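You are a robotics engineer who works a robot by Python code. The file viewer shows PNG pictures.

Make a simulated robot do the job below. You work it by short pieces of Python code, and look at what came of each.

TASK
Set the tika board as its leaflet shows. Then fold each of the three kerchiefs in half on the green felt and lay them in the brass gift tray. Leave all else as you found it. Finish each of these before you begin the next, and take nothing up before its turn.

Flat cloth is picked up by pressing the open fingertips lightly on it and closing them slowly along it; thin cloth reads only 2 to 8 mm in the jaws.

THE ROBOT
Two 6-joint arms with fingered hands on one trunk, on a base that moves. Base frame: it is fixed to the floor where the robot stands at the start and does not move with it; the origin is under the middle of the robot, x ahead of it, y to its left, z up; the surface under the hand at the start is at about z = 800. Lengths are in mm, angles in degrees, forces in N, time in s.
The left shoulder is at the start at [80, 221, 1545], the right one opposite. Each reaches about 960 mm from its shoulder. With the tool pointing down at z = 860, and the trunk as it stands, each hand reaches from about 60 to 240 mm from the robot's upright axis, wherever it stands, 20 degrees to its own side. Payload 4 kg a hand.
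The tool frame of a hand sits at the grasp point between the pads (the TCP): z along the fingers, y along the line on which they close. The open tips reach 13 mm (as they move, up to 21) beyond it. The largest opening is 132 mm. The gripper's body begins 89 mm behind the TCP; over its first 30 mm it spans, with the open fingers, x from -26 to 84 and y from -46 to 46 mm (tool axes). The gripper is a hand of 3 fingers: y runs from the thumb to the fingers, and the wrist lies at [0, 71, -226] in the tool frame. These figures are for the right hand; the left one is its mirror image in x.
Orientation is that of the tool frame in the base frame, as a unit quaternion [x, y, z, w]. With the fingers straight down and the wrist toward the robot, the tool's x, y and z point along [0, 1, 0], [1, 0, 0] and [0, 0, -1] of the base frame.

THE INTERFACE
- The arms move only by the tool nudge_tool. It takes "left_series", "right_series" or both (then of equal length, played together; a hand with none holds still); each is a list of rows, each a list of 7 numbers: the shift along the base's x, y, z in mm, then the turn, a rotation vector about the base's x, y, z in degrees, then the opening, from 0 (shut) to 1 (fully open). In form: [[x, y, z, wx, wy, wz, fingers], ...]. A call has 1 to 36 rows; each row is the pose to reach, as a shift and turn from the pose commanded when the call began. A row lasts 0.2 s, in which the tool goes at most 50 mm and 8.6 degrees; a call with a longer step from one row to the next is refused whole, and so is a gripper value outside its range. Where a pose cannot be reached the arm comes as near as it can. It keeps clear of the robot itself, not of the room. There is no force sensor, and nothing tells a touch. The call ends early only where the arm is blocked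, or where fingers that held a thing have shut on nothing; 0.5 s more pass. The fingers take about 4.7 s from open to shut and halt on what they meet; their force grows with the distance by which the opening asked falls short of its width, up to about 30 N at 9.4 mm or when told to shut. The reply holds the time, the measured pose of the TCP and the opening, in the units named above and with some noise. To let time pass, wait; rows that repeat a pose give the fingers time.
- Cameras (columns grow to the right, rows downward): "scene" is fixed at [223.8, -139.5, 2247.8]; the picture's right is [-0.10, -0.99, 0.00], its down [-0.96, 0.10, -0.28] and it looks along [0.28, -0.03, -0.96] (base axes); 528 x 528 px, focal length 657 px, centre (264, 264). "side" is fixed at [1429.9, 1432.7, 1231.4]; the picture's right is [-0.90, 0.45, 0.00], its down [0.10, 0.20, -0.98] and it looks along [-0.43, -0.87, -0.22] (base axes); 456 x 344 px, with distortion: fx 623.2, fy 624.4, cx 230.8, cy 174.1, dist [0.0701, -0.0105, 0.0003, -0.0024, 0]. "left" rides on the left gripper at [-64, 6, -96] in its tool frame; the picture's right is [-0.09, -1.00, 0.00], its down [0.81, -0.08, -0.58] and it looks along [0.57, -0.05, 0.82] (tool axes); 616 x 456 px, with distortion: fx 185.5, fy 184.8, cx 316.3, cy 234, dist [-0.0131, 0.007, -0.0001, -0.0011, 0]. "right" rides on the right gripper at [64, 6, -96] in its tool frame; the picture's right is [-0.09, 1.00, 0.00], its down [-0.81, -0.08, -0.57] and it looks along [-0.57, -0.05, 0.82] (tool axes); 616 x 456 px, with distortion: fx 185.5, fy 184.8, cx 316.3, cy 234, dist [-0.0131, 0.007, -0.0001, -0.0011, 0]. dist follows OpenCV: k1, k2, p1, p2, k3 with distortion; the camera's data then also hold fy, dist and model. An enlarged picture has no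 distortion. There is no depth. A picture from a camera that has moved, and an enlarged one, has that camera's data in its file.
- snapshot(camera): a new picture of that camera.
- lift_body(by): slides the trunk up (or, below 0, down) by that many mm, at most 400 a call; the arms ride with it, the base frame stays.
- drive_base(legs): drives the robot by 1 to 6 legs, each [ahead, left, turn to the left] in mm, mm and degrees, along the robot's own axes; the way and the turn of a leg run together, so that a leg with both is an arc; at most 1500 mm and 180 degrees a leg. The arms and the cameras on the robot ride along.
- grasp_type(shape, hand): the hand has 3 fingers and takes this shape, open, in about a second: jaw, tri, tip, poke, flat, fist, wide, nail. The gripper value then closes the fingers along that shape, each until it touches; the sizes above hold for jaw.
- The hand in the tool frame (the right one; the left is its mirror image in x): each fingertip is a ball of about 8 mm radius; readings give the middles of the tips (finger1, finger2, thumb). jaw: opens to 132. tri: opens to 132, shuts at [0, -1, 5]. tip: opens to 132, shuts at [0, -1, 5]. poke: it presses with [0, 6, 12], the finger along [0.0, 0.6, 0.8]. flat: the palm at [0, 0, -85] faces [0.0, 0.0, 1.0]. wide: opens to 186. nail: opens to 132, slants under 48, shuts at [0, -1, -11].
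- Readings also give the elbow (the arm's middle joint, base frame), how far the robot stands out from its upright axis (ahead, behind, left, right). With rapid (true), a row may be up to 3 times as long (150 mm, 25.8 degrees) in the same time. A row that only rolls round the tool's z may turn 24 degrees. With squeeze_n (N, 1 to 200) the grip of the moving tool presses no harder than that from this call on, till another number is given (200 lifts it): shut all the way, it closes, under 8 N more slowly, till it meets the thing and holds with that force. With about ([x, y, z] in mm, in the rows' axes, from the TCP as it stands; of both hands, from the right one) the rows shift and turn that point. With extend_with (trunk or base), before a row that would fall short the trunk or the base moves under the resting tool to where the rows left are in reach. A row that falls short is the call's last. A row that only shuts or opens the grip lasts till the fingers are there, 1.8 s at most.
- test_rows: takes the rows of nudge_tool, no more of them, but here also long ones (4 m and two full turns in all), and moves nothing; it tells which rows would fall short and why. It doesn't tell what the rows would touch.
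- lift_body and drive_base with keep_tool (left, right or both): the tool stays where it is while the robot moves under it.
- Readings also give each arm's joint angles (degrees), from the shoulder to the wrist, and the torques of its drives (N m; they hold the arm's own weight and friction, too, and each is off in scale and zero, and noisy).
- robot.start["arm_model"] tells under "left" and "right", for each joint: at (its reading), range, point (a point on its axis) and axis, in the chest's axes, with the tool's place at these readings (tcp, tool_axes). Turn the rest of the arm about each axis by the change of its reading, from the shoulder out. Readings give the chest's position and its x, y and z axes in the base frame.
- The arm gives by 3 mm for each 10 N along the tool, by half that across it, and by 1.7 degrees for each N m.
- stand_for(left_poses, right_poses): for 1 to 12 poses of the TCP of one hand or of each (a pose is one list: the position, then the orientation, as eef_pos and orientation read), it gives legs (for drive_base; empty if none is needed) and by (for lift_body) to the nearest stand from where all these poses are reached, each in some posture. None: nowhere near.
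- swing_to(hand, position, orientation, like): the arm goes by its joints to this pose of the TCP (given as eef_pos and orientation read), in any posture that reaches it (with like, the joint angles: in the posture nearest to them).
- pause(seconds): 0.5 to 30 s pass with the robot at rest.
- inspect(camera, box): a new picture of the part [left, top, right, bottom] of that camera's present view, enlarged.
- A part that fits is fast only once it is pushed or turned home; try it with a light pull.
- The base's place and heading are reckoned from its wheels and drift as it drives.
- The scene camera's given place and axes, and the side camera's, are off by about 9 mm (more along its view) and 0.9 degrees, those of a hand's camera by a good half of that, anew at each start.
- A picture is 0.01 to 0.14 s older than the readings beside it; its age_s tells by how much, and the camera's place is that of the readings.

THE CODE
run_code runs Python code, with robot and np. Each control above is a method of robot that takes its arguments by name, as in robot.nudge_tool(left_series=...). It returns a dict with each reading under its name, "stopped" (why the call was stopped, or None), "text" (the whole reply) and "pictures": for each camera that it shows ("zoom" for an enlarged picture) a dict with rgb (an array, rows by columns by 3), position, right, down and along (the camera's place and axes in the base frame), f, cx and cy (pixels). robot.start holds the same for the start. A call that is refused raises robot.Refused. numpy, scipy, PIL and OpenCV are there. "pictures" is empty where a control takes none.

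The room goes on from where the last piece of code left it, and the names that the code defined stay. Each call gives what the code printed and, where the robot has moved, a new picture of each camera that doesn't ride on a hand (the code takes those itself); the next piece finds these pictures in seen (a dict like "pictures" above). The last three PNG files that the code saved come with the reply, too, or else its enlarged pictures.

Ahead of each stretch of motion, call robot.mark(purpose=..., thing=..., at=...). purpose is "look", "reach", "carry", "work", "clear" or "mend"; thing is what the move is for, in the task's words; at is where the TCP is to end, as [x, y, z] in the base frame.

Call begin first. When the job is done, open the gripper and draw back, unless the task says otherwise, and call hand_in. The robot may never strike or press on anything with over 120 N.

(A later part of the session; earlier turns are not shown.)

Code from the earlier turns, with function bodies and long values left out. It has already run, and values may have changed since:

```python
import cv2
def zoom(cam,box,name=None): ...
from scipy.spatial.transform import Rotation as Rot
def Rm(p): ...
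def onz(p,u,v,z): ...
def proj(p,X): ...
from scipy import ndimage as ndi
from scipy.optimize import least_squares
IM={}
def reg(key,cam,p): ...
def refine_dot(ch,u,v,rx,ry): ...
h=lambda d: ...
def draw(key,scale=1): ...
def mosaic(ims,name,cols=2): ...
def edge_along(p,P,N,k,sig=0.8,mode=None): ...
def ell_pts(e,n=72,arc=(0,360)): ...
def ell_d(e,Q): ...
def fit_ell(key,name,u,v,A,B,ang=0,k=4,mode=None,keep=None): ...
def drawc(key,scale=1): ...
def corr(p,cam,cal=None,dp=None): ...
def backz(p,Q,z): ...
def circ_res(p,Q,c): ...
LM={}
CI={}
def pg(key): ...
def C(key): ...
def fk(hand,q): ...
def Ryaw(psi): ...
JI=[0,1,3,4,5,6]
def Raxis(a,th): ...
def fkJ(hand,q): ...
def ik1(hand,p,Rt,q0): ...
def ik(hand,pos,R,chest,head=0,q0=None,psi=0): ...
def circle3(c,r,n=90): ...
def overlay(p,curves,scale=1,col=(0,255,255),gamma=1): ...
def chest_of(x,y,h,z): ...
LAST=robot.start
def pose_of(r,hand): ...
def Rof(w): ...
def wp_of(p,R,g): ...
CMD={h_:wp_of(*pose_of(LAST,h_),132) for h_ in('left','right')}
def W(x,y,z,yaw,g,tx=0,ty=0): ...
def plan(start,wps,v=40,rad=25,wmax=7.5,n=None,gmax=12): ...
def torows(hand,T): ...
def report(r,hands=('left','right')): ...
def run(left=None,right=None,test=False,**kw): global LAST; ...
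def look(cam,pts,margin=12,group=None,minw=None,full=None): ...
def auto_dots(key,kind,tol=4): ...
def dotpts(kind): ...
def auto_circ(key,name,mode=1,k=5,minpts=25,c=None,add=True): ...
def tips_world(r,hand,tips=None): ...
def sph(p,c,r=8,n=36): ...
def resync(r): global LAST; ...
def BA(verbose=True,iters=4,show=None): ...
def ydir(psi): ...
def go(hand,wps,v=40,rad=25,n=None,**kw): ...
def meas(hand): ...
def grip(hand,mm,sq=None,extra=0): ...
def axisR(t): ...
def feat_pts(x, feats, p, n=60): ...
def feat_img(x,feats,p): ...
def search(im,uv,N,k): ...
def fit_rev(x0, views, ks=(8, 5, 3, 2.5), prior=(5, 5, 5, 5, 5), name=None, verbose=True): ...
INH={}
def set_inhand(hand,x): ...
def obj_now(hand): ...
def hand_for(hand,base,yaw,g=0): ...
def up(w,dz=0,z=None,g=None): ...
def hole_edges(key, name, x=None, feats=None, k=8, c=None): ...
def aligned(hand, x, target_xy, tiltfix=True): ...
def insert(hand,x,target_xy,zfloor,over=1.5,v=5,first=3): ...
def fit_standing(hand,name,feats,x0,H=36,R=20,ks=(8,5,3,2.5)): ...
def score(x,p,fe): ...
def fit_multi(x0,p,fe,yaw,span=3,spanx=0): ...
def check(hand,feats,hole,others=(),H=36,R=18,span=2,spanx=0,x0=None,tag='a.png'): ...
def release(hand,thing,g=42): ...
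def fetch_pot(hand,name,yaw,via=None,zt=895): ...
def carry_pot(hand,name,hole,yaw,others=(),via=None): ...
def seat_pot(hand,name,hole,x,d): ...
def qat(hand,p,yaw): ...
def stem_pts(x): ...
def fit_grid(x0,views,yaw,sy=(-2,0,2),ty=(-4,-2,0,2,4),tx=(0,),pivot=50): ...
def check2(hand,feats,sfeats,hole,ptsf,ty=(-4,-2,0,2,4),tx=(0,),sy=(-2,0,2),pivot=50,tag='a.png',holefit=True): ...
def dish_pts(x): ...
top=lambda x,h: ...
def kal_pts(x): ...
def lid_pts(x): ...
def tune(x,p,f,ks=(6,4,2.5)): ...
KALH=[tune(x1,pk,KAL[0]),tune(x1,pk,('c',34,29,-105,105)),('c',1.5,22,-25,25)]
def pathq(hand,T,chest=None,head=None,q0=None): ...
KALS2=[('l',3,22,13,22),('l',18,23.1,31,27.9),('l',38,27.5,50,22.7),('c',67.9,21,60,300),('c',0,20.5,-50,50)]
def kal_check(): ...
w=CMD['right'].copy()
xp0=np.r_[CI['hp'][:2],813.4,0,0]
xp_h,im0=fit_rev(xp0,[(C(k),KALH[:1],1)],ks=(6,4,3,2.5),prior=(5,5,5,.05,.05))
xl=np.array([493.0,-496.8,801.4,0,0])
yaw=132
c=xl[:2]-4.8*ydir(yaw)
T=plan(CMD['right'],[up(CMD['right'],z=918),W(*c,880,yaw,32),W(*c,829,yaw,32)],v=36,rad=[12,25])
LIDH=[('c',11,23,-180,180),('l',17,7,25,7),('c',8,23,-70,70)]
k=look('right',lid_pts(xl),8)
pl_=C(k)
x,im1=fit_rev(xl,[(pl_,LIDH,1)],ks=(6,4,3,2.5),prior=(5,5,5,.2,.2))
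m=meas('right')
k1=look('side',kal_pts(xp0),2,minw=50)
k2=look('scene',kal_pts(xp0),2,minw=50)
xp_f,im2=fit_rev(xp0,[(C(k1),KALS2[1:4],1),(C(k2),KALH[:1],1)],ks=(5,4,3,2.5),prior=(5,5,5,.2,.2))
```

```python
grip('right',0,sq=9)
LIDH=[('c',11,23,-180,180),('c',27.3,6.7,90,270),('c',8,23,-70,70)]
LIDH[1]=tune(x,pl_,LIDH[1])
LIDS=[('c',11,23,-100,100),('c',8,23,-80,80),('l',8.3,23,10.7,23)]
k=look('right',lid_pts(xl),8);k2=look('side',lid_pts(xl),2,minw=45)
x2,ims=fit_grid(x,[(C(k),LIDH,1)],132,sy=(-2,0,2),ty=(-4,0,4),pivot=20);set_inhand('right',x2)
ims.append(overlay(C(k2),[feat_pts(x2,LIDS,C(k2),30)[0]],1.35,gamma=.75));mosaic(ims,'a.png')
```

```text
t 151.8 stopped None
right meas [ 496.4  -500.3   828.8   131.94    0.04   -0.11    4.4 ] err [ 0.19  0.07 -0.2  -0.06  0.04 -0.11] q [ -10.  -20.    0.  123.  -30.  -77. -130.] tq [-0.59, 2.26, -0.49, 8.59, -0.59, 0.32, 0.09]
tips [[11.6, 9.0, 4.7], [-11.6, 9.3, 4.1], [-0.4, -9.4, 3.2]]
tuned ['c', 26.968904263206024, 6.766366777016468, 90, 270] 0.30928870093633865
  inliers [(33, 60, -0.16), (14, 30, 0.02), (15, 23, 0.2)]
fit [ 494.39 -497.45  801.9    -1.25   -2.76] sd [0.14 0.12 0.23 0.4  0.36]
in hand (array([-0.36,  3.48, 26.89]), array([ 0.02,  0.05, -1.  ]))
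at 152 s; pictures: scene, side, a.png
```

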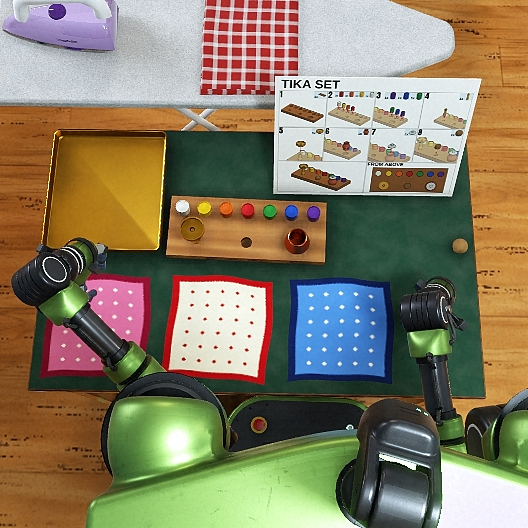

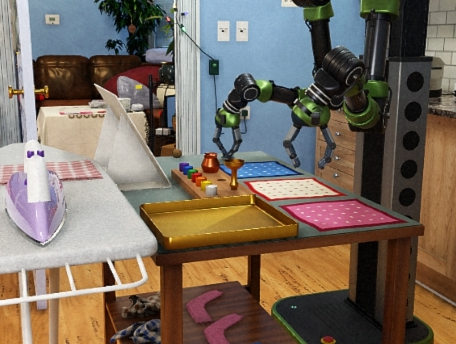

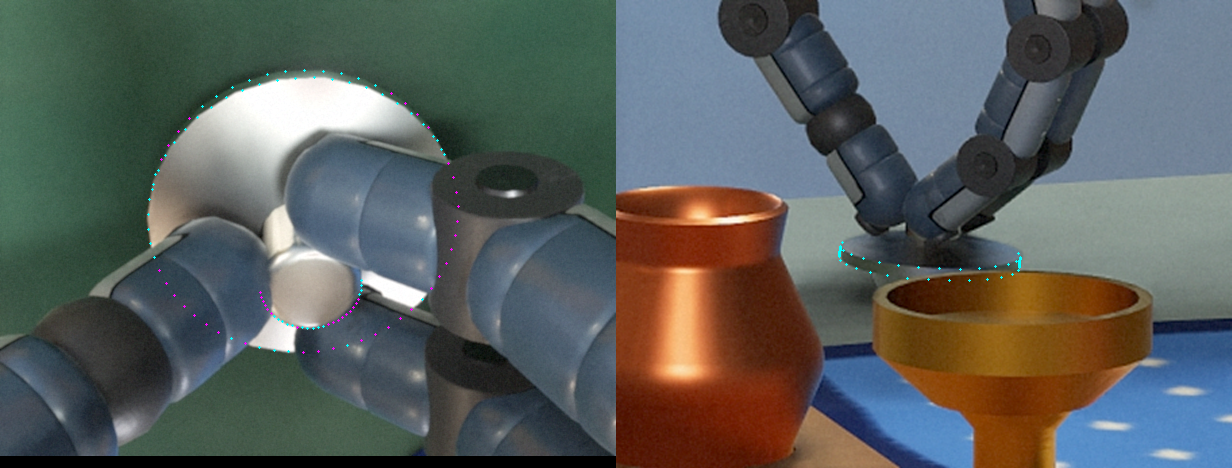

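```python
CI['mouth']=np.array([674.36,-244.03,882.4,17.])
w=hand_for('right',CI['mouth'][:3]+[0,0,7],152)
robot.mark(purpose='carry',thing='pot lid',at=list(w[:3]-[0,0,15]))
a=up(CMD['right'],z=880)
T=plan(CMD['right'],[a,up(w,z=942),w],v=32,rad=[35,18]);print(pathq('right',T),T[-6:,:3])
run(right=T)
def lid_check(feats=None):
    x0=obj_now('right');P=np.vstack([lid_pts(x0),circle3(CI['mouth'],24)])
    k=look('right',P,14);k2=look('side',P,2,minw=36)
    x,ims=fit_grid(x0,[(C(k),LIDH,1),(C(k2),LIDS,1)],CMD['right'][3],sy=(-1,1),ty=(-3,0,3),tx=(-3,0,3),pivot=20)
    print('pred',x0[:3]-CI['mouth'][:3],x0[3:],'fit',x[:3]-CI['mouth'][:3],x[3:]);set_inhand('right',x);mosaic(ims,'a.png');return x,k,k2
x,k,k2=lid_check()
```

```text
{'err': np.float64(0.0), 'margin': array([ 70.,  47.,  19., 131.,  18.,  39.])} [[ 626.09 -319.35  924.14]
 [ 644.21 -294.11  930.3 ]
 [ 662.32 -268.87  936.45]
 [ 677.14 -248.2   936.49]
 [ 678.64 -246.12  921.34]
 [ 678.64 -246.12  916.1 ]]
t 155.7 stopped None
right meas [ 679.   -245.6   915.1   151.85    0.41    2.65    4.6 ] err [ 0.36  0.52 -1.   -0.15  0.12 -0.28] q [ -37.   20.    0.   94.  -31.  -92. -130.] tq [-0.17, 14.94, -1.14, 8.82, -0.57, 0.31, 0.16]
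  inliers [(35, 60, -0.2), (12, 30, -0.14), (18, 23, -0.04)]
  inliers [(32, 33, 0.04), (26, 26, -0.16), (20, 24, 0.08)]
fit [ 674.96 -243.54  888.39   -0.72   -0.39] sd [0.08 0.1  0.07 0.25 0.19]
pred [0.5  0.58 5.98] [ 0.11 -0.28] fit [0.6  0.49 5.99] [-0.72 -0.39]
in hand (array([-0.33,  3.35, 26.88]), array([ 0.01,  0.06, -1.  ]))
at 156 s; pictures: scene, side, a.png
```

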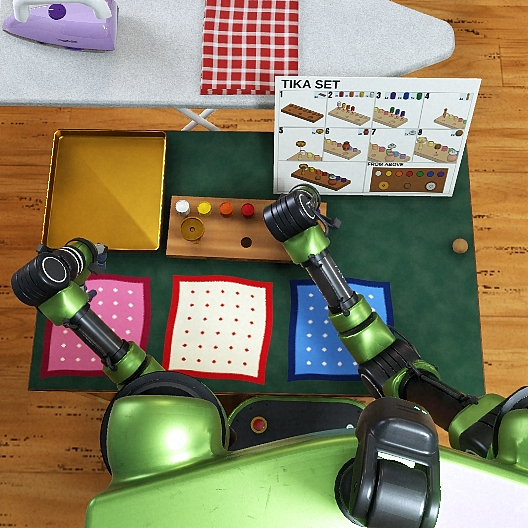

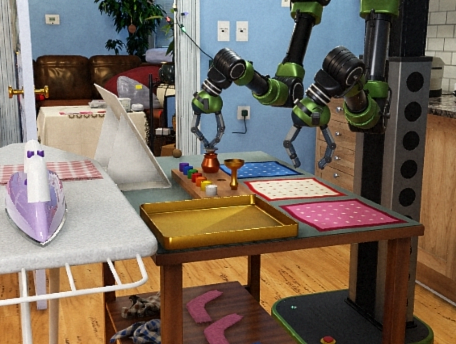

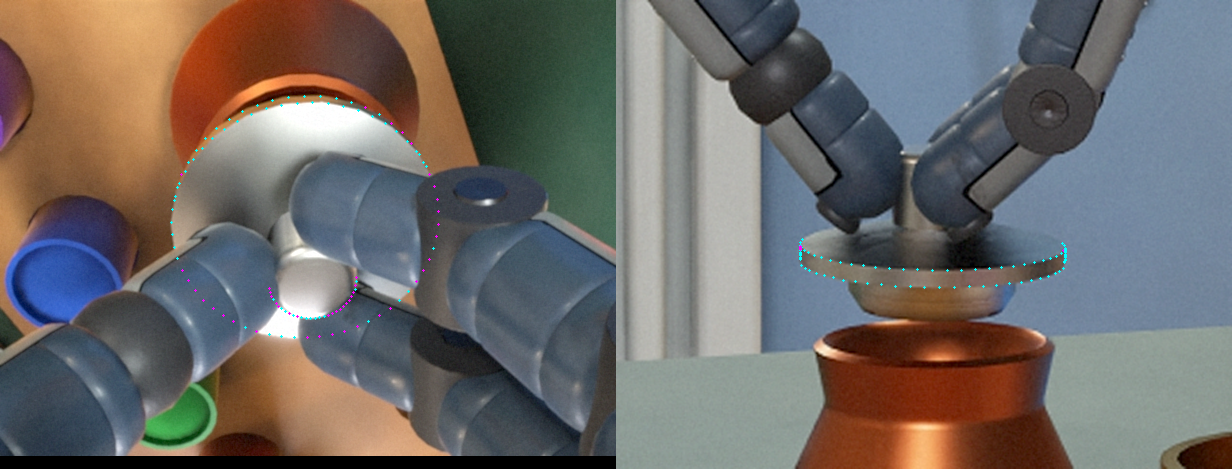

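```python
insert('right',x,CI['mouth'][:2]+[.15,.15],874.2,over=1.3,v=4,first=2.5)
x,k,k2=lid_check()
```

```text
t 157.4 stopped None
right meas [ 678.9  -247.    900.5   151.75    0.83    3.3     4.6 ] err [ 0.52 -0.2  -0.05 -0.25 -0.18 -0.03] q [ -37.   20.    0.   92.  -31.  -90. -129.] tq [0.28, 14.24, 0.22, 8.25, -0.48, 0.28, 0.03]
  inliers [(30, 60, 0.01), (11, 30, 0.22), (18, 23, 0.17)]
  inliers [(33, 33, 0.16), (24, 26, -0.13), (22, 24, 0.84)]
fit [ 674.66 -244.51  873.85    0.38   -0.11] sd [0.08 0.11 0.08 0.26 0.21]
pred [ 0.2  -0.71 -8.55] [-0.31  0.26] fit [ 0.3  -0.48 -8.55] [ 0.38 -0.11]
in hand (array([-0.58,  3.37, 26.88]), array([ 0.02,  0.06, -1.  ]))
at 157 s; pictures: scene, side, a.png
```

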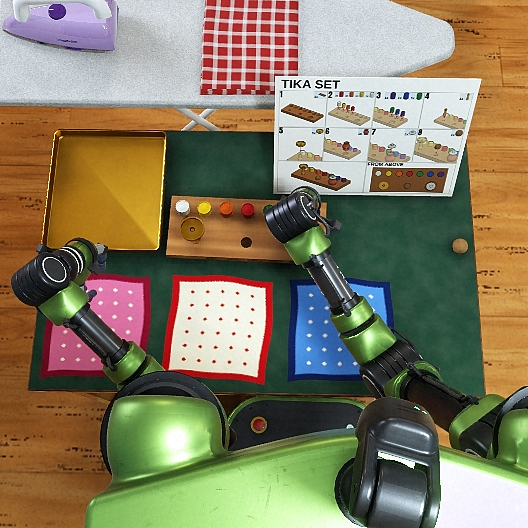

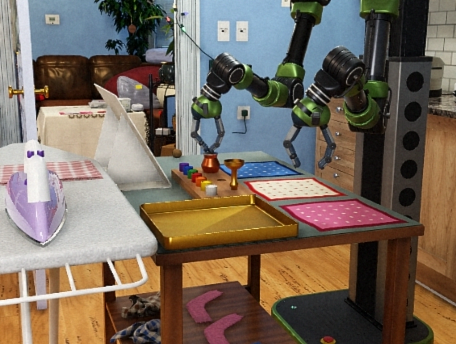

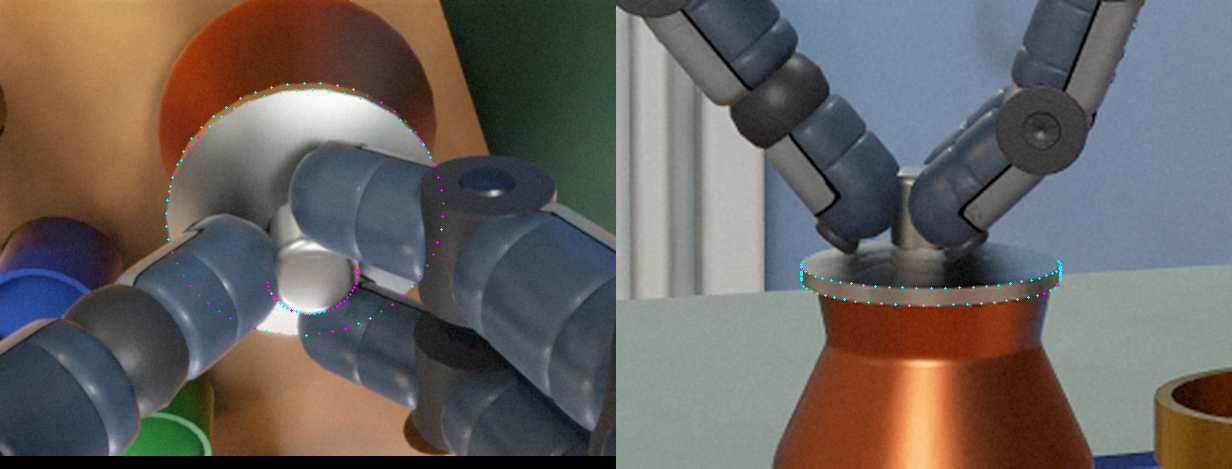

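```python
release('right','pot lid',34)
nc=np.array([637.7,-615.8,816.5])
def fit_sphere(keys,c,r,ks=(8,4,2.5),fixr=False):
    v=np.r_[c,r];ps=[C(k) for k in keys];ims=[ndi.gaussian_filter(p['rgb'].astype(float),(.9,.9,0)) for p in ps]
    def uvN(p,v):
        uv=proj(p,sph(p,v[:3],v[3],73))[:-1];N=uv-uv.mean(0);return uv,N/np.linalg.norm(N,axis=1)[:,None]
    for kk in ks:
        E=[search(im,*uvN(p,v),kk) for p,im in zip(ps,ims)];v0=v.copy()
        def res(v): return np.concatenate([((Q-uvN(p,v)[0])*uvN(p,v)[1]).sum(1)[ok] for p,(Q,ok,s) in zip(ps,E)]+[(v-v0)/[5,5,5,.01 if fixr else 5]])
        v=least_squares(res,v,loss='cauchy',f_scale=1.5).x
    return v,[overlay(p,[sph(p,v[:3],v[3],40)],616/p['rgb'].shape[1],gamma=.75) for p in ps]
k2=look('scene',sph(C('side_stem'),nc,20),2,minw=40)
k3=look('scene',np.array([[880,-540,940]]),2,minw=50)
v,ims=fit_sphere(['side_stem',k2],nc,16.3);print(v)
ims.append(zoom('scene',[410,126,464,166])['rgb']);ims.append(zoom('scene',[290,160,350,195])['rgb']);mosaic(ims,'a.png')
```

```text
t 158.4 stopped None
right meas [ 678.9  -247.    900.2   151.75    0.99    3.26   33.8 ] err [ 0.52 -0.2  -0.35 -0.25 -0.02 -0.07] q [ -37.   20.    0.   92.  -31.  -90. -129.] tq [0.57, 14.47, -0.2, 8.42, -0.56, 0.24, 0.13]
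tips [[12.1, 25.4, 5.6], [-11.8, 25.0, 4.3], [0.0, -25.7, 4.7]]
[ 638.15 -616.24  816.6    17.2 ]
at 158 s; pictures: scene, side, a.png
```

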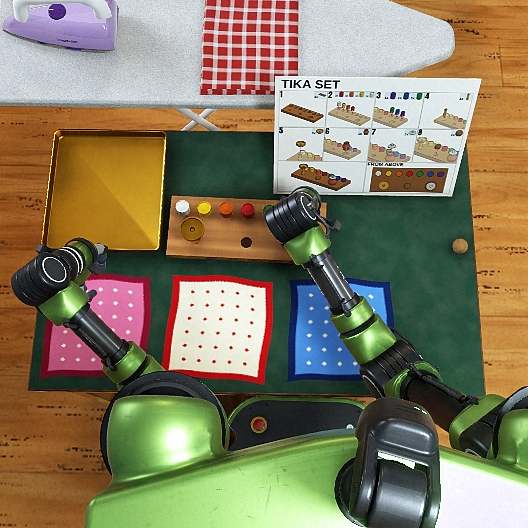

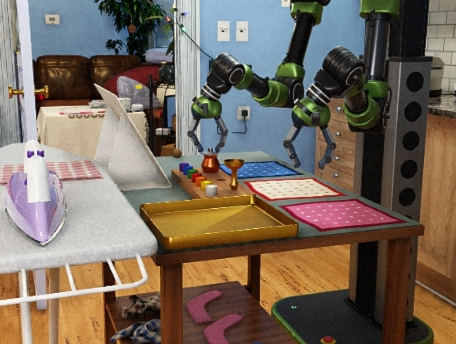

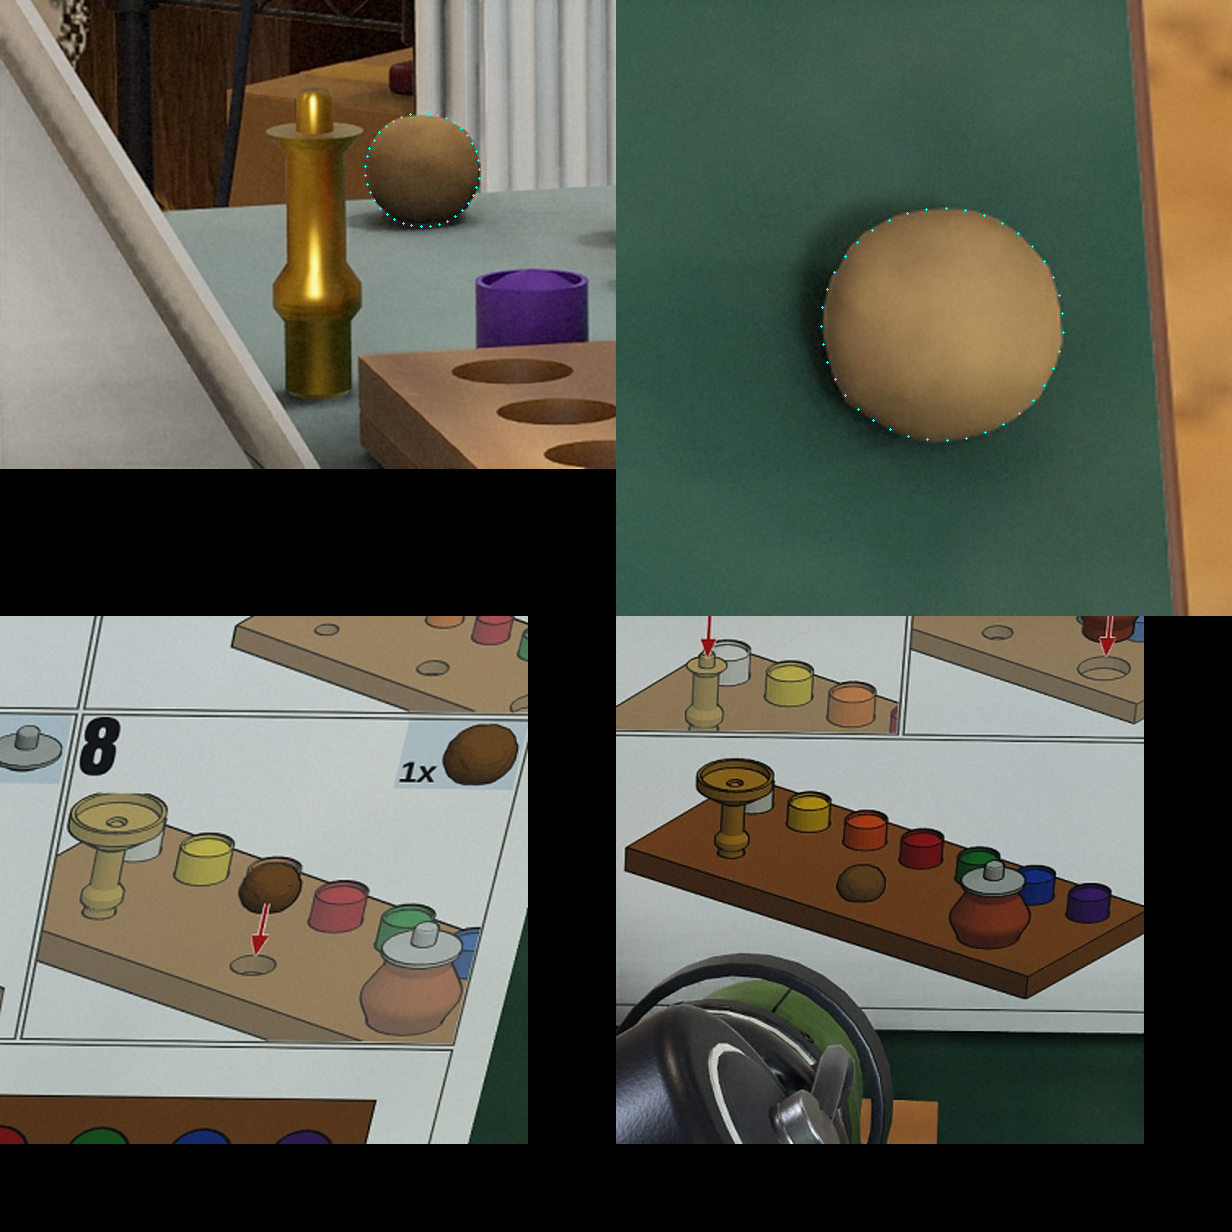

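```python
nc=v[:3].copy();yaw=135;c=nc[:2]-2.0*ydir(yaw)
robot.mark(purpose='reach',thing='nut',at=[*c,820.8])
T=plan(CMD['right'],[up(CMD['right'],z=938),W(*c,890,yaw,52),W(*c,821.2,yaw,52)],v=38,rad=[12,30]);print(pathq('right',T),T[:4,:3],T[-5:,:3])
run(right=T)
k=look('right',sph(C('side_stem'),nc,24),12);v1,im0=fit_sphere([k],nc,17.2,fixr=True);m=meas('right');print(v1,'in tool',Rof(m).T@(v1[:3]-m[:3]))
assert np.linalg.norm(v1[:3]-nc)<2.5
grip('right',0,sq=8)
k=look('right',sph(C('side_stem'),nc,24),12);v2,im1=fit_sphere([k],v1[:3],17.2,ks=(14,8,4,2.5),fixr=True);m=meas('right');print(v2,'in tool',Rof(m).T@(v2[:3]-m[:3]))
mosaic(im0+im1,'a.png')
```

```text
{'err': np.float64(0.0), 'margin': array([ 71.,  70.,  37., 134.,  21.,  20.])} [[ 678.38 -246.8   906.59]
 [ 678.38 -246.8   924.61]
 [ 676.12 -268.34  935.21]
 [ 672.41 -303.79  930.62]] [[ 642.73 -587.44  893.91]
 [ 639.81 -615.33  874.71]
 [ 639.57 -617.66  845.07]
 [ 639.57 -617.66  827.14]
 [ 639.57 -617.66  821.2 ]]
t 162.6 stopped None
right meas [ 639.5  -618.2   820.9   135.03   -0.04    0.11   50.7 ] err [-0.07 -0.54 -0.3   0.03 -0.04  0.11] q [   8.    4.    0.   99.  -20.  -68. -149.] tq [-0.22, 9.68, -1.11, 8.64, -0.46, 0.49, 0.1]
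[ 637.79 -616.7   817.4    17.2 ] in tool [0.15 2.27 3.5 ]
t 164.5 stopped None
right meas [ 639.4  -617.6   820.7   135.03   -0.04    0.11   25.7 ] err [-0.17  0.06 -0.5   0.03 -0.04  0.11] q [   8.    4.    0.   99.  -20.  -68. -149.] tq [-0.1, 9.27, -0.73, 9.09, -0.47, 0.42, 0.1]
tips [[12.2, 20.0, 6.2], [-12.4, 19.9, 5.3], [0.2, -21.6, 3.8]]
[ 638.81 -616.69  818.21   17.2 ] in tool [-0.23  1.06  2.49]
at 165 s; pictures: scene, side, a.png
```

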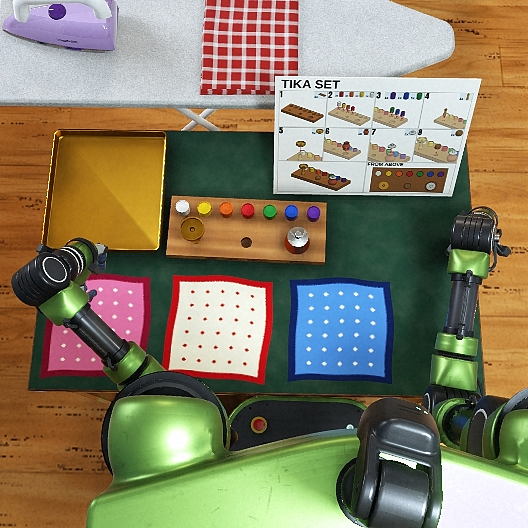

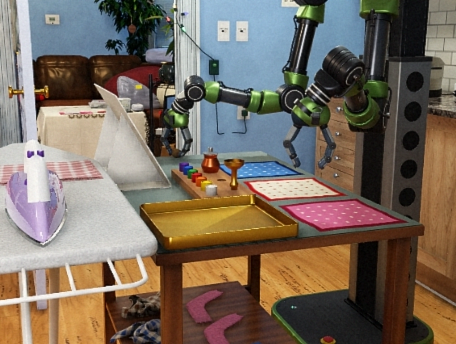

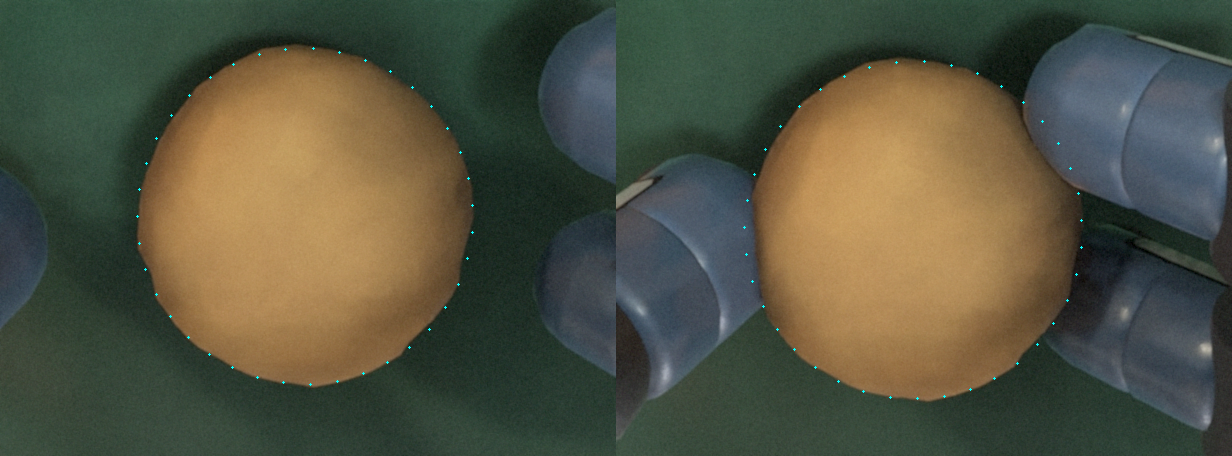

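```python
INH['right']=(np.array([-.2,1.1,3.2]),np.array([0,0,-1.]))
w=hand_for('right',CI['hn'][:3]+[0,0,11.4+12],152)
robot.mark(purpose='carry',thing='nut',at=list(w[:3]-[0,0,12]))
a=up(CMD['right'],z=885);b=a+(up(w,z=945)-a)*.45;b[2]=945
T=plan(CMD['right'],[a,b,up(w,z=945),w],v=38,rad=[40,60,22]);print(pathq('right',T),T[:,:3].round(0))
run(right=T)
x0=obj_now('right');k=look('right',sph(C('side_stem'),x0[:3],24),14);k2=look('side',sph(C('side_stem'),x0[:3],24),4,minw=50)
v2,ims=fit_sphere([k,k2],x0[:3],17.2,ks=(10,6,4,2.5),fixr=True);print(x0[:3]-CI['hn'][:3],v2[:3]-CI['hn'][:3]);mosaic(ims,'a.png')
```

```text
{'err': np.float64(0.0), 'margin': array([ 60.,  70.,  36., 127.,  20.,  21.])} [[ 640. -618.  827.]
 [ 640. -618.  846.]
 [ 640. -611.  876.]
 [ 644. -580.  895.]
 [ 647. -544.  905.]
 [ 651. -509.  915.]
 [ 655. -473.  925.]
 [ 659. -437.  934.]
 [ 663. -401.  941.]
 [ 667. -364.  944.]
 [ 671. -327.  945.]
 [ 675. -290.  945.]
 [ 679. -253.  945.]
 [ 683. -215.  945.]
 [ 687. -178.  945.]
 [ 691. -142.  943.]
 [ 692. -131.  910.]
 [ 692. -131.  879.]
 [ 692. -131.  860.]
 [ 692. -131.  854.]]
t 169.2 stopped None
right meas [ 692.5  -130.1   852.9   152.01    0.     -0.     25.8 ] err [ 0.26  0.96 -1.11  0.01  0.    0.  ] q [ -47.   30.    0.   68.  -37.  -82. -112.] tq [0.01, 17.54, -0.15, 9.1, -0.66, 0.31, 0.13]
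[ 0.26  0.96 22.29] [ 0.8   1.58 22.34]
at 169 s; pictures: scene, side, a.png
```

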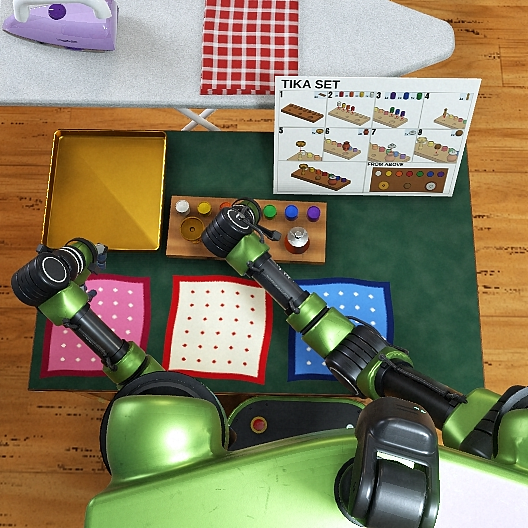

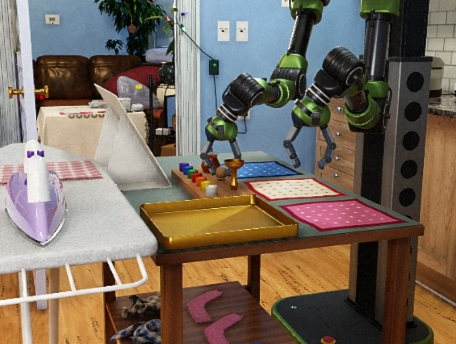

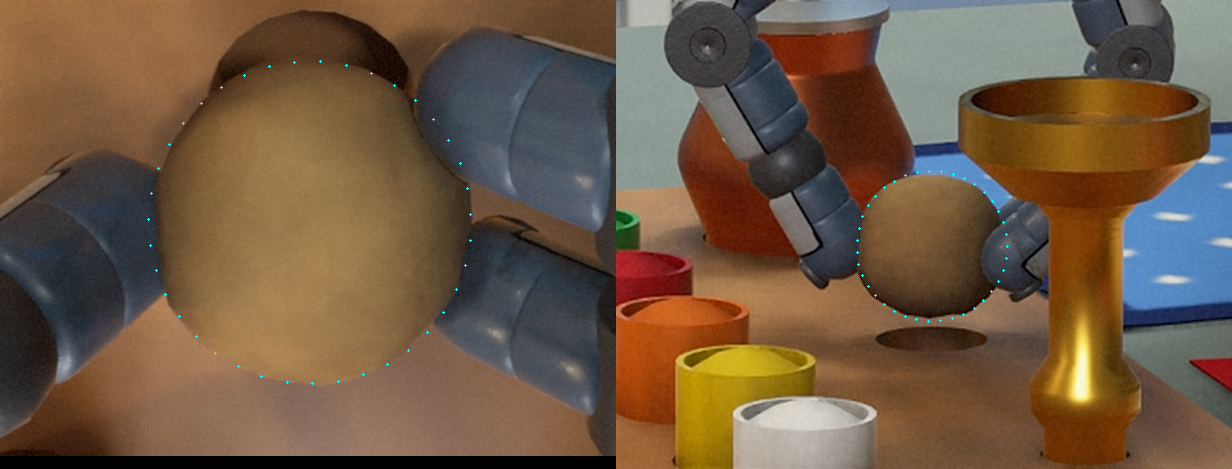

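```python
w=CMD['right'].copy();w[:2]+=[-.5,-1.0]
go('right',[up(w,-3),up(w,-10.8)],v=4,rad=1)
release('right','nut',42)
k=look('right',sph(C('side_stem'),CI['hn'][:3]+[0,0,11],24),14);k2=look('side',sph(C('side_stem'),CI['hn'][:3]+[0,0,11],24),4,minw=50)
v2,ims=fit_sphere([k,k2],CI['hn'][:3]+[0,0,11],17.2,ks=(10,6,4,2.5),fixr=True);print(v2[:3]-CI['hn'][:3]);mosaic(ims,'a.png')
KC={}
KC['cream']=dict(FL=onz(C('s_cream'),65.5,23.5,802),FR=onz(C('s_cream'),503.5,54.5,802),NR=onz(C('s_cream'),468,503,802),NL=onz(C('s_cream'),10,470,802))
KC['blue']=dict(FL=onz(C('s_blue'),33,42,802),FR=onz(C('s_blue'),474,51,802),NL=onz(C('s_blue'),23,492,802))
KC['pink']=dict(FR=onz(C('s_pink'),482,41,802),NR=onz(C('s_pink'),453,508,802))
print(KC)
mosaic([IM['scene#1'][1]['rgb'],IM['scene#3'][1]['rgb'],zoom('scene',[35,120,175,260])['rgb']],'b.png',3)
reg('s_tray2','scene',zoom('scene',[35,120,175,260]))
```

```text
t 170.6 stopped None
right meas [ 692.3  -131.4   842.6   152.01   -0.1    -0.06   25.8 ] err [ 0.56  0.66 -0.61  0.01 -0.1  -0.06] q [ -47.   29.    0.   67.  -37.  -81. -111.] tq [-0.07, 17.25, -0.41, 7.95, -0.66, 0.29, 0.19]
t 171.7 stopped None
right meas [ 692.1  -131.4   842.3   152.01   -0.1    -0.06   41.1 ] err [ 0.36  0.66 -0.91  0.01 -0.1  -0.06] q [ -47.   29.    0.   67.  -37.  -81. -111.] tq [0.16, 17.46, -0.77, 8.37, -0.66, 0.11, 0.16]
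tips [[11.9, 29.0, 6.0], [-12.3, 28.8, 4.4], [0.4, -30.3, 3.6]]
[ 0.08  0.04 11.22]
{'cream': {'FL': array([637.26,  43.23, 802.  ]), 'FR': array([ 598.41, -181.49,  802.  ]), 'NR': array([ 371.85, -141.09,  802.  ]), 'NL': array([410.06,  83.9 , 802.  ])}, 'blue': {'FL': array([ 601.25, -220.85,  802.  ]), 'FR': array([ 574.13, -447.06,  802.  ]), 'NL': array([ 372.39, -191.2 ,  802.  ])}, 'pink': {'FR': array([638.63,  95.58, 802.  ]), 'NR': array([409.62, 120.28, 802.  ])}}
at 172 s; pictures: scene, side, a.png, b.png
```

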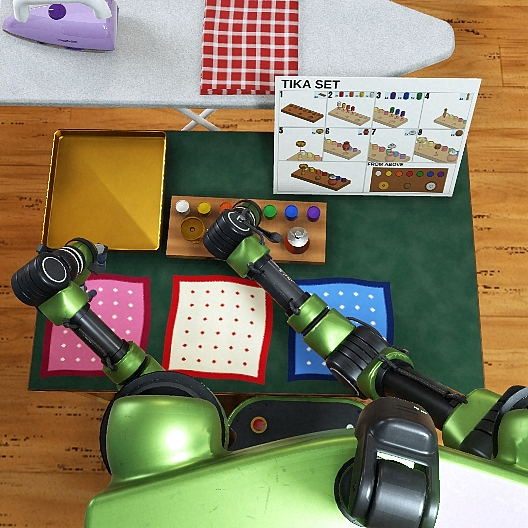

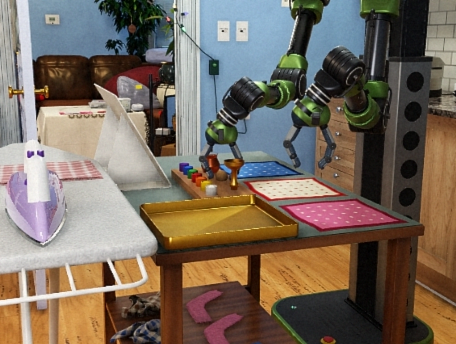

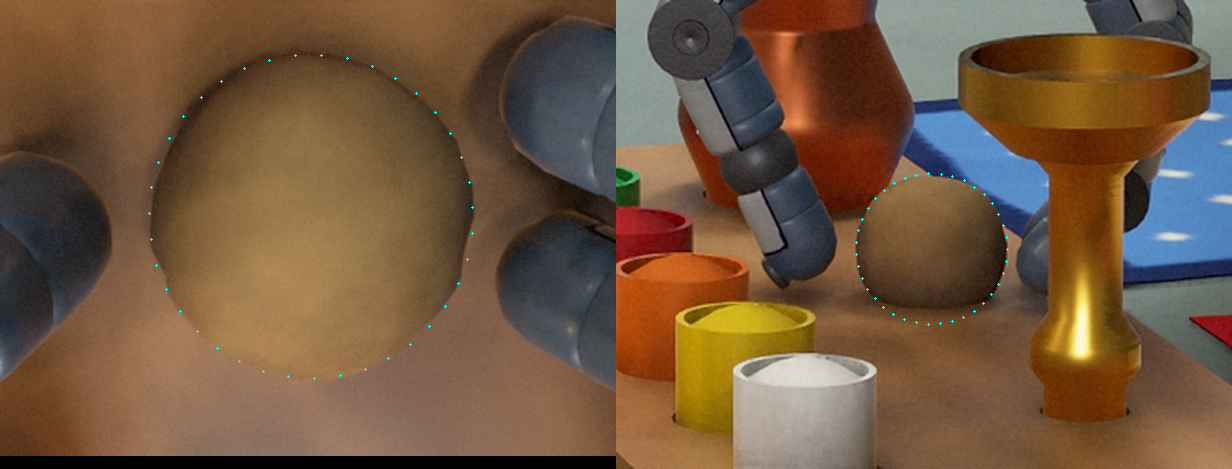

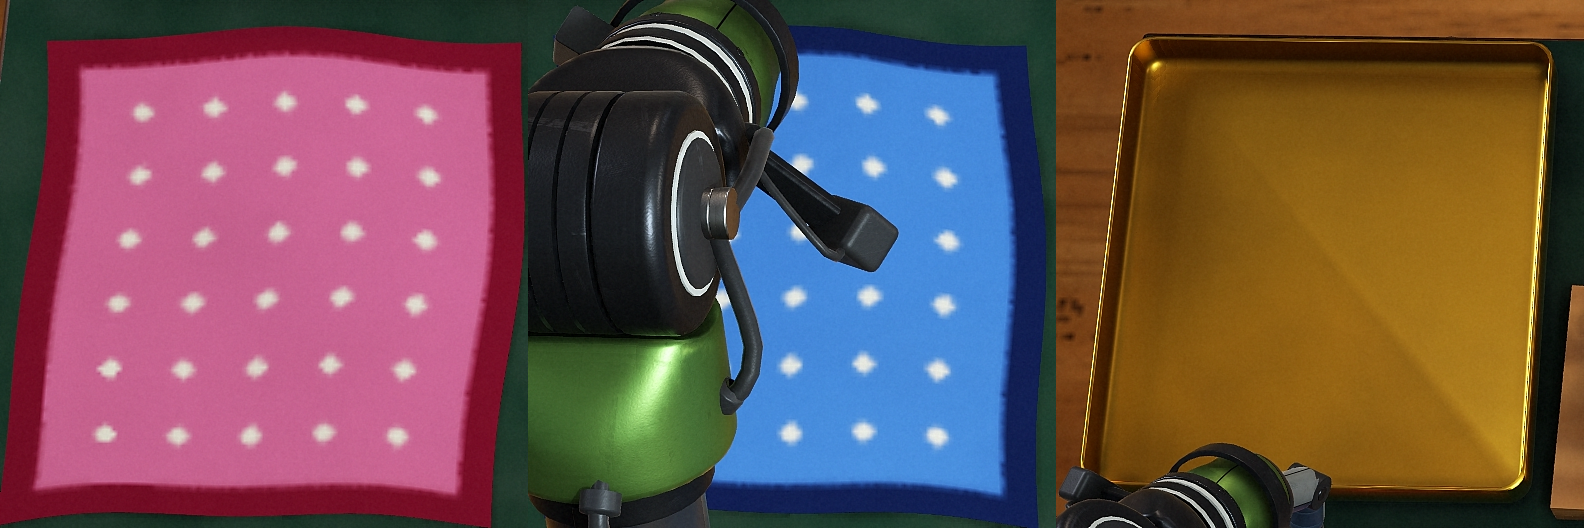

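```python
KC['pink'].update(FL=onz(C('scene#1'),48,41,802),NL=onz(C('scene#1'),-1,524,802));KC['blue']['NR']=onz(C('scene#3'),509,527,802)
TH=-6.7;U=ydir(TH);Vv=ydir(TH+90)
uv=lambda p:np.array([np.dot(p[:2],U),np.dot(p[:2],Vv)])
xy=lambda u,v:u*U+v*Vv
for n_ in KC: print(n_,{k:uv(p).round(0) for k,p in KC[n_].items()})
robot.mark(purpose='clear',thing='nut',at=[553,-420,900])
T=plan(CMD['right'],[up(CMD['right'],z=945),W(600,-330,945,165,26),W(553,-420,900,170,26)],v=36,rad=[18,40]);print(pathq('right',T))
run(right=T)
k1=look('scene',np.array([LM[n] for n in('bFL','bNL','bFR','bNR')]),10);k2=look('side',np.array([LM[n]+[0,0,z] for n in('bFL','bNL','bFR','bNR') for z in(0,70)]),5)
mosaic([overlay(C(k1),[],1.4),overlay(C(k2),[],2)],'a.png')
```

```text
cream {'FL': array([628., 117.]), 'FR': array([ 615., -110.]), 'NR': array([386., -97.]), 'NL': array([397., 131.])}
blue {'FL': array([ 623., -149.]), 'FR': array([ 622., -377.]), 'NL': array([ 392., -146.]), 'NR': array([ 392., -374.])}
pink {'FR': array([623., 169.]), 'NR': array([393., 167.]), 'FL': array([620., 397.]), 'NL': array([389., 394.])}
{'err': np.float64(0.0), 'margin': array([ 60.,  55.,  20., 127.,  21.,  10.])}
t 175.2 stopped None
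right meas [ 553.3  -419.6   899.8   169.86    0.32   -0.03   25.8 ] err [ 0.3   0.4  -0.2  -0.14  0.32 -0.03] q [ -17.  -11.    0.  128.  -13.  -79. -162.] tq [0.54, 4.84, -0.78, 8.32, -0.25, 0.51, 0.06]
at 175 s; pictures: scene, side, a.png
```

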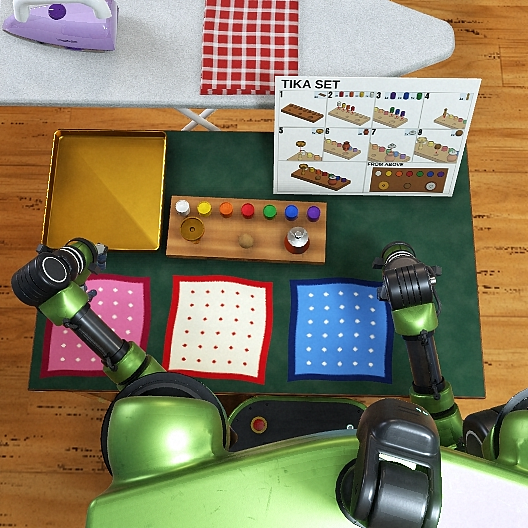

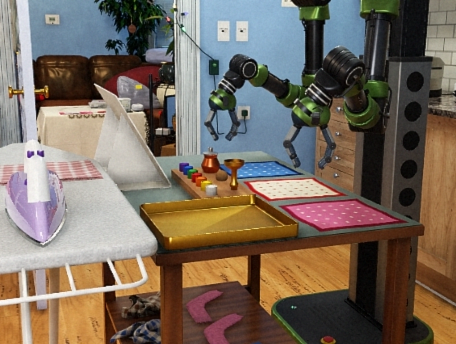

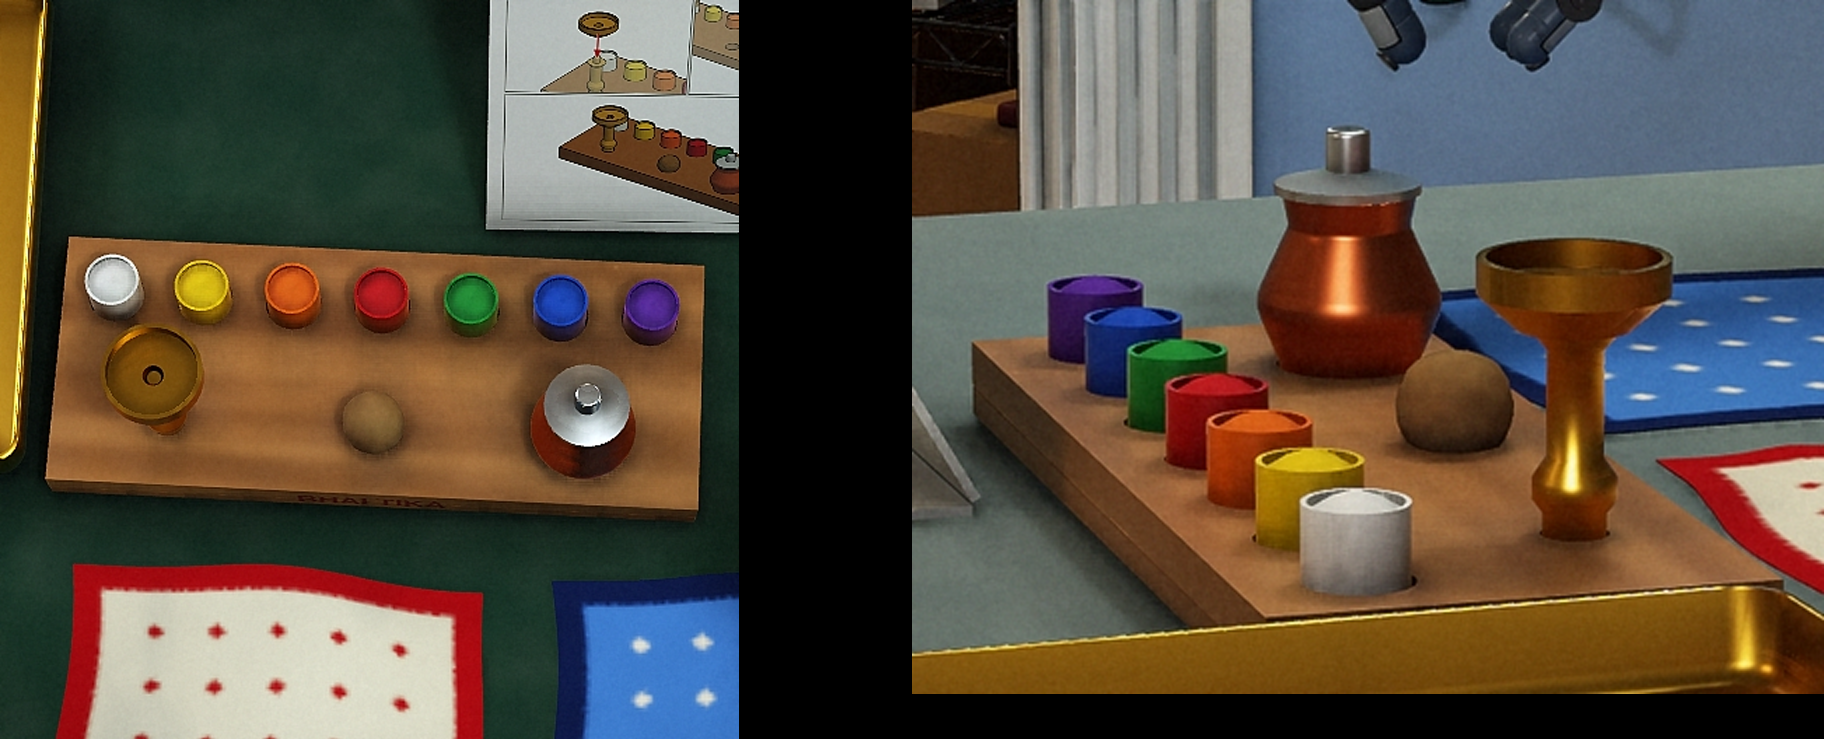

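```python
def outline(key,kind,z=802):
    p=C(key);im=cv2.GaussianBlur(p['rgb'],(3,3),0).astype(int);R_,G_,B_=im[...,0],im[...,1],im[...,2]
    m=(B_>G_+18) if kind=='blue' else ((R_>G_+30)&(R_>1.8*G_))|((R_>150)&(B_>110))
    m=cv2.morphologyEx(m.astype(np.uint8),cv2.MORPH_CLOSE,np.ones((5,5),np.uint8));cs,_=cv2.findContours(m,cv2.RETR_EXTERNAL,cv2.CHAIN_APPROX_NONE)
    c=max(cs,key=cv2.contourArea)[:,0].astype(float);P=backz(p,c,z);return np.c_[P[:,:2]@U,P[:,:2]@Vv]
def edge_u(O,v,far=True,w=3):
    s=O[np.abs(O[:,1]-v)<w];mid=(s[:,0].max()+s[:,0].min())/2;return s[s[:,0]>mid,0].mean() if far else s[s[:,0]<mid,0].mean()
OL={'blue':outline('s_blue','blue'),'cream':outline('s_cream','cream'),'pink':outline('scene#1','pink')}
print('blue far',[(v,round(edge_u(OL['blue'],v),1),round(edge_u(OL['blue'],v,False),1)) for v in(-160,-175,-190)])
O3=outline('scene#3','blue');print([(v,round(edge_u(O3,v),1),round(edge_u(O3,v,False),1)) for v in(-335,-350,-365)])
for n_,vs in(('cream',(92,-85,0)),('pink',(372,194,280))): print(n_,[(v,round(edge_u(OL[n_],v),1),round(edge_u(OL[n_],v,False),1)) for v in vs])
def Wt(u,v,z,rel,g,tilt=0):
    t=-tilt*Vv  # fingers lean toward +u for tilt>0
    return W(*xy(u,v),z,rel+TH,g,t[0],t[1])
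print(Rof(Wt(0,0,0,180,0,10))[:,2])
def chk(hand,pts,chest,head,q0):
    q=q0
    for w in pts:
        q,e=ik(hand,w[:3],Rof(w),chest,head,q,psi=w[3]);el=Raxis([0,0,1],head)@fk(hand,q)[2][3]+chest
        print('   ',hand,uv(w).round(0),w[2],q[JI].round(0),round(e,1),'elbow',uv(el).round(0),round(el[2]))
ch=np.array(LAST['chest position']);hd=LAST['robot x, y, heading'][2]
chk('left',[Wt(u,-174,z,-180,0) for u,z in((600,930),(600,814),(520,880),(440,820),(420,870))],ch,hd,[-30,10,0,90,-20,-70,-150])
chk('right',[Wt(u,-352,z,177,0) for u,z in((600,814),(520,880),(440,820),(420,870))],ch,hd,LAST['right_joint angles'])
```

```text
blue far [(-160, np.float64(622.6), np.float64(394.9)), (-175, np.float64(623.1), np.float64(397.0)), (-190, np.float64(624.1), np.float64(398.3))]
[(-335, np.float64(622.8), np.float64(396.9)), (-350, np.float64(622.0), np.float64(395.2)), (-365, np.float64(621.8), np.float64(392.5))]
cream [(92, np.float64(627.5), np.float64(401.2)), (-85, np.float64(616.8), np.float64(387.1)), (0, np.float64(629.7), np.float64(395.6))]
pink [(372, np.float64(621.0), np.float64(393.3)), (194, np.float64(622.4), np.float64(395.5)), (280, np.float64(629.3), np.float64(395.4))]
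[ 0.17 -0.02 -0.98]
    left [ 600. -174.] 930.0 [ -33.   -2.  124.  -21.  -88. -152.] 0.0 elbow [272.  -3.] 1004
    left [ 600. -174.] 814.0 [ -33.   -7.  109.  -22.  -69. -145.] 0.0 elbow [244.  15.] 1004
    left [ 520. -174.] 880.0 [ -42.  -15.  128.  -26.  -82. -141.] 0.0 elbow [208.  51.] 1008
    left [ 440. -174.] 820.0 [ -57.  -25.  125.  -33.  -78. -122.] 0.0 elbow [184. 115.] 1025
    left [ 420. -174.] 870.0 [ -61.  -26.  134.  -34.  -87. -123.] 0.0 elbow [191. 124.] 1026
    right [ 600. -352.] 814.0 [ -17.  -13.  115.  -14.  -64. -159.] 0.0 elbow [ 201. -446.] 1007
    right [ 520. -352.] 880.0 [ -23.  -24.  134.  -17.  -74. -155.] 0.0 elbow [ 141. -476.] 1021
    right [ 440. -352.] 820.0 [ -35.  -37.  131.  -26.  -63. -137.] 0.0 elbow [  85. -543.] 1058
    right [ 420. -352.] 870.0 [ -40.  -40.  141.  -27.  -71. -136.] 0.0 elbow [  84. -565.] 1068
at 175 s; pictures: none, as the robot has not moved
```

```python
wl=Wt(598,-174,935,-180,26);ql,e=ik('left',wl[:3],Rof(wl),ch,hd,[-33,-2,0,124,-21,-88,-152]);q0=np.array(LAST['left_joint angles'])
for t_ in np.linspace(0,1,11):
    p,R,_=fk('left',q0+(ql-q0)*t_);Rb=Raxis([0,0,1],hd);p=Rb@p+ch;R=Rb@R;print(round(t_,1),p.round(0),R[:,2].round(2),'cam',(p+R@[-84,6,-96]).round(0))
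```

```text
0.0 [607. 191. 931.] [ 0. -0. -1.] cam [ 644.  267. 1027.]
0.1 [656. 188. 936.] [ 0.19  0.29 -0.94] cam [ 702.  208. 1053.]
0.2 [712. 160. 955.] [ 0.47  0.41 -0.78] cam [ 738.  123. 1074.]
0.3 [760. 101. 980.] [ 0.74  0.33 -0.59] cam [ 745.   26. 1082.]
0.4 [ 787.   18. 1000.] [ 0.9   0.06 -0.43] cam [ 721.  -64. 1073.]
0.5 [ 784.  -77. 1009.] [ 0.89 -0.28 -0.37] cam [ 676. -131. 1051.]
0.6 [ 751. -164. 1002.] [ 0.7  -0.57 -0.42] cam [ 625. -167. 1024.]
0.7 [ 698. -226.  983.] [ 0.42 -0.7  -0.57] cam [ 584. -173. 1001.]
0.8 [ 642. -256.  958.] [ 0.14 -0.62 -0.77] cam [ 563. -162.  992.]
0.9 [ 597. -258.  939.] [-0.02 -0.36 -0.93] cam [ 564. -152. 1002.]
1.0 [ 574. -243.  935.] [ 0.  0. -1.] cam [ 577. -158. 1031.]
at 175 s; pictures: none, as the robot has not moved
```

```python
robot.mark(purpose='reach',thing='blue kerchief',at=list(wl[:3]))
try:
    r=robot.swing_to(hand='left',position=list(map(float,wl[:3])),orientation=list(map(float,Rot.from_matrix(Rof(wl)).as_quat())),like=list(map(float,ql)));print(r['text'])
    LAST=r;g=CMD['left'][6];CMD['left']=wl.copy();CMD['left'][6]=g;report(r)
except robot.Refused as e: print('refused',e)
```

```text
time_s: 181.8
left_eef_pos: [573.5, -242.7, 934.7]
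left_orientation: [-0.663, 0.748, 0.001, -0.001]
left_gripper_width: 42.2
left_shape: jaw
left_fingertips: [[-11.9, 27.9, 4.8], [12.2, 29.1, 5.3], [-0.4, -30.5, 3.8]]
left_joint angles: [-33.1, -2.6, 0.0, 126.1, -20.7, -88.7, -152.5]
left_joint torques: [0.73, 7.15, -1.76, 7.81, -0.18, 0.56, 0.25]
left_elbow: [270.0, -35.0, 1004.0]
right_eef_pos: [553.0, -420.5, 899.6]
right_orientation: [-0.643, 0.766, 0.002, 0.002]
right_gripper_width: 25.8
right_shape: jaw
right_fingertips: [[11.2, 21.9, 5.2], [-12.0, 21.3, 5.8], [0.1, -22.1, 4.8]]
right_joint angles: [-17.4, -10.8, 0.0, 127.8, -12.8, -78.9, -161.7]
right_joint torques: [0.64, 5.34, -0.29, 8.51, -0.29, 0.5, 0.14]
right_elbow: [165.0, -465.0, 1005.0]
trunk travel left (down, up): [-633.0, 207.0]
robot x, y, heading: [144.1, -230.3, -7.3]
stands out: [500.0, 290.0, 320.0, 310.0]
chest position: [147.8, -230.9, 1380.1]
chest axes: [[0.9919, -0.1269, -0.0014], [0.1269, 0.9919, 0.0002], [0.0013, -0.0004, 1.0]]
t 181.8 stopped None
left meas [ 573.5  -242.7   934.7   173.11    0.01    0.16   42.2 ] err [ -0.12  -0.12  -0.3  359.81   0.01   0.16] q [ -33.   -3.    0.  126.  -21.  -89. -152.] tq [0.73, 7.15, -1.76, 7.81, -0.18, 0.56, 0.25]
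right meas [ 553.   -420.5   899.6   170.02    0.32   -0.03   25.8 ] err [ 0.   -0.5  -0.4   0.02  0.32 -0.03] q [ -17.  -11.    0.  128.  -13.  -79. -162.] tq [0.64, 5.34, -0.29, 8.51, -0.29, 0.5, 0.14]
at 182 s; pictures: scene, side
```

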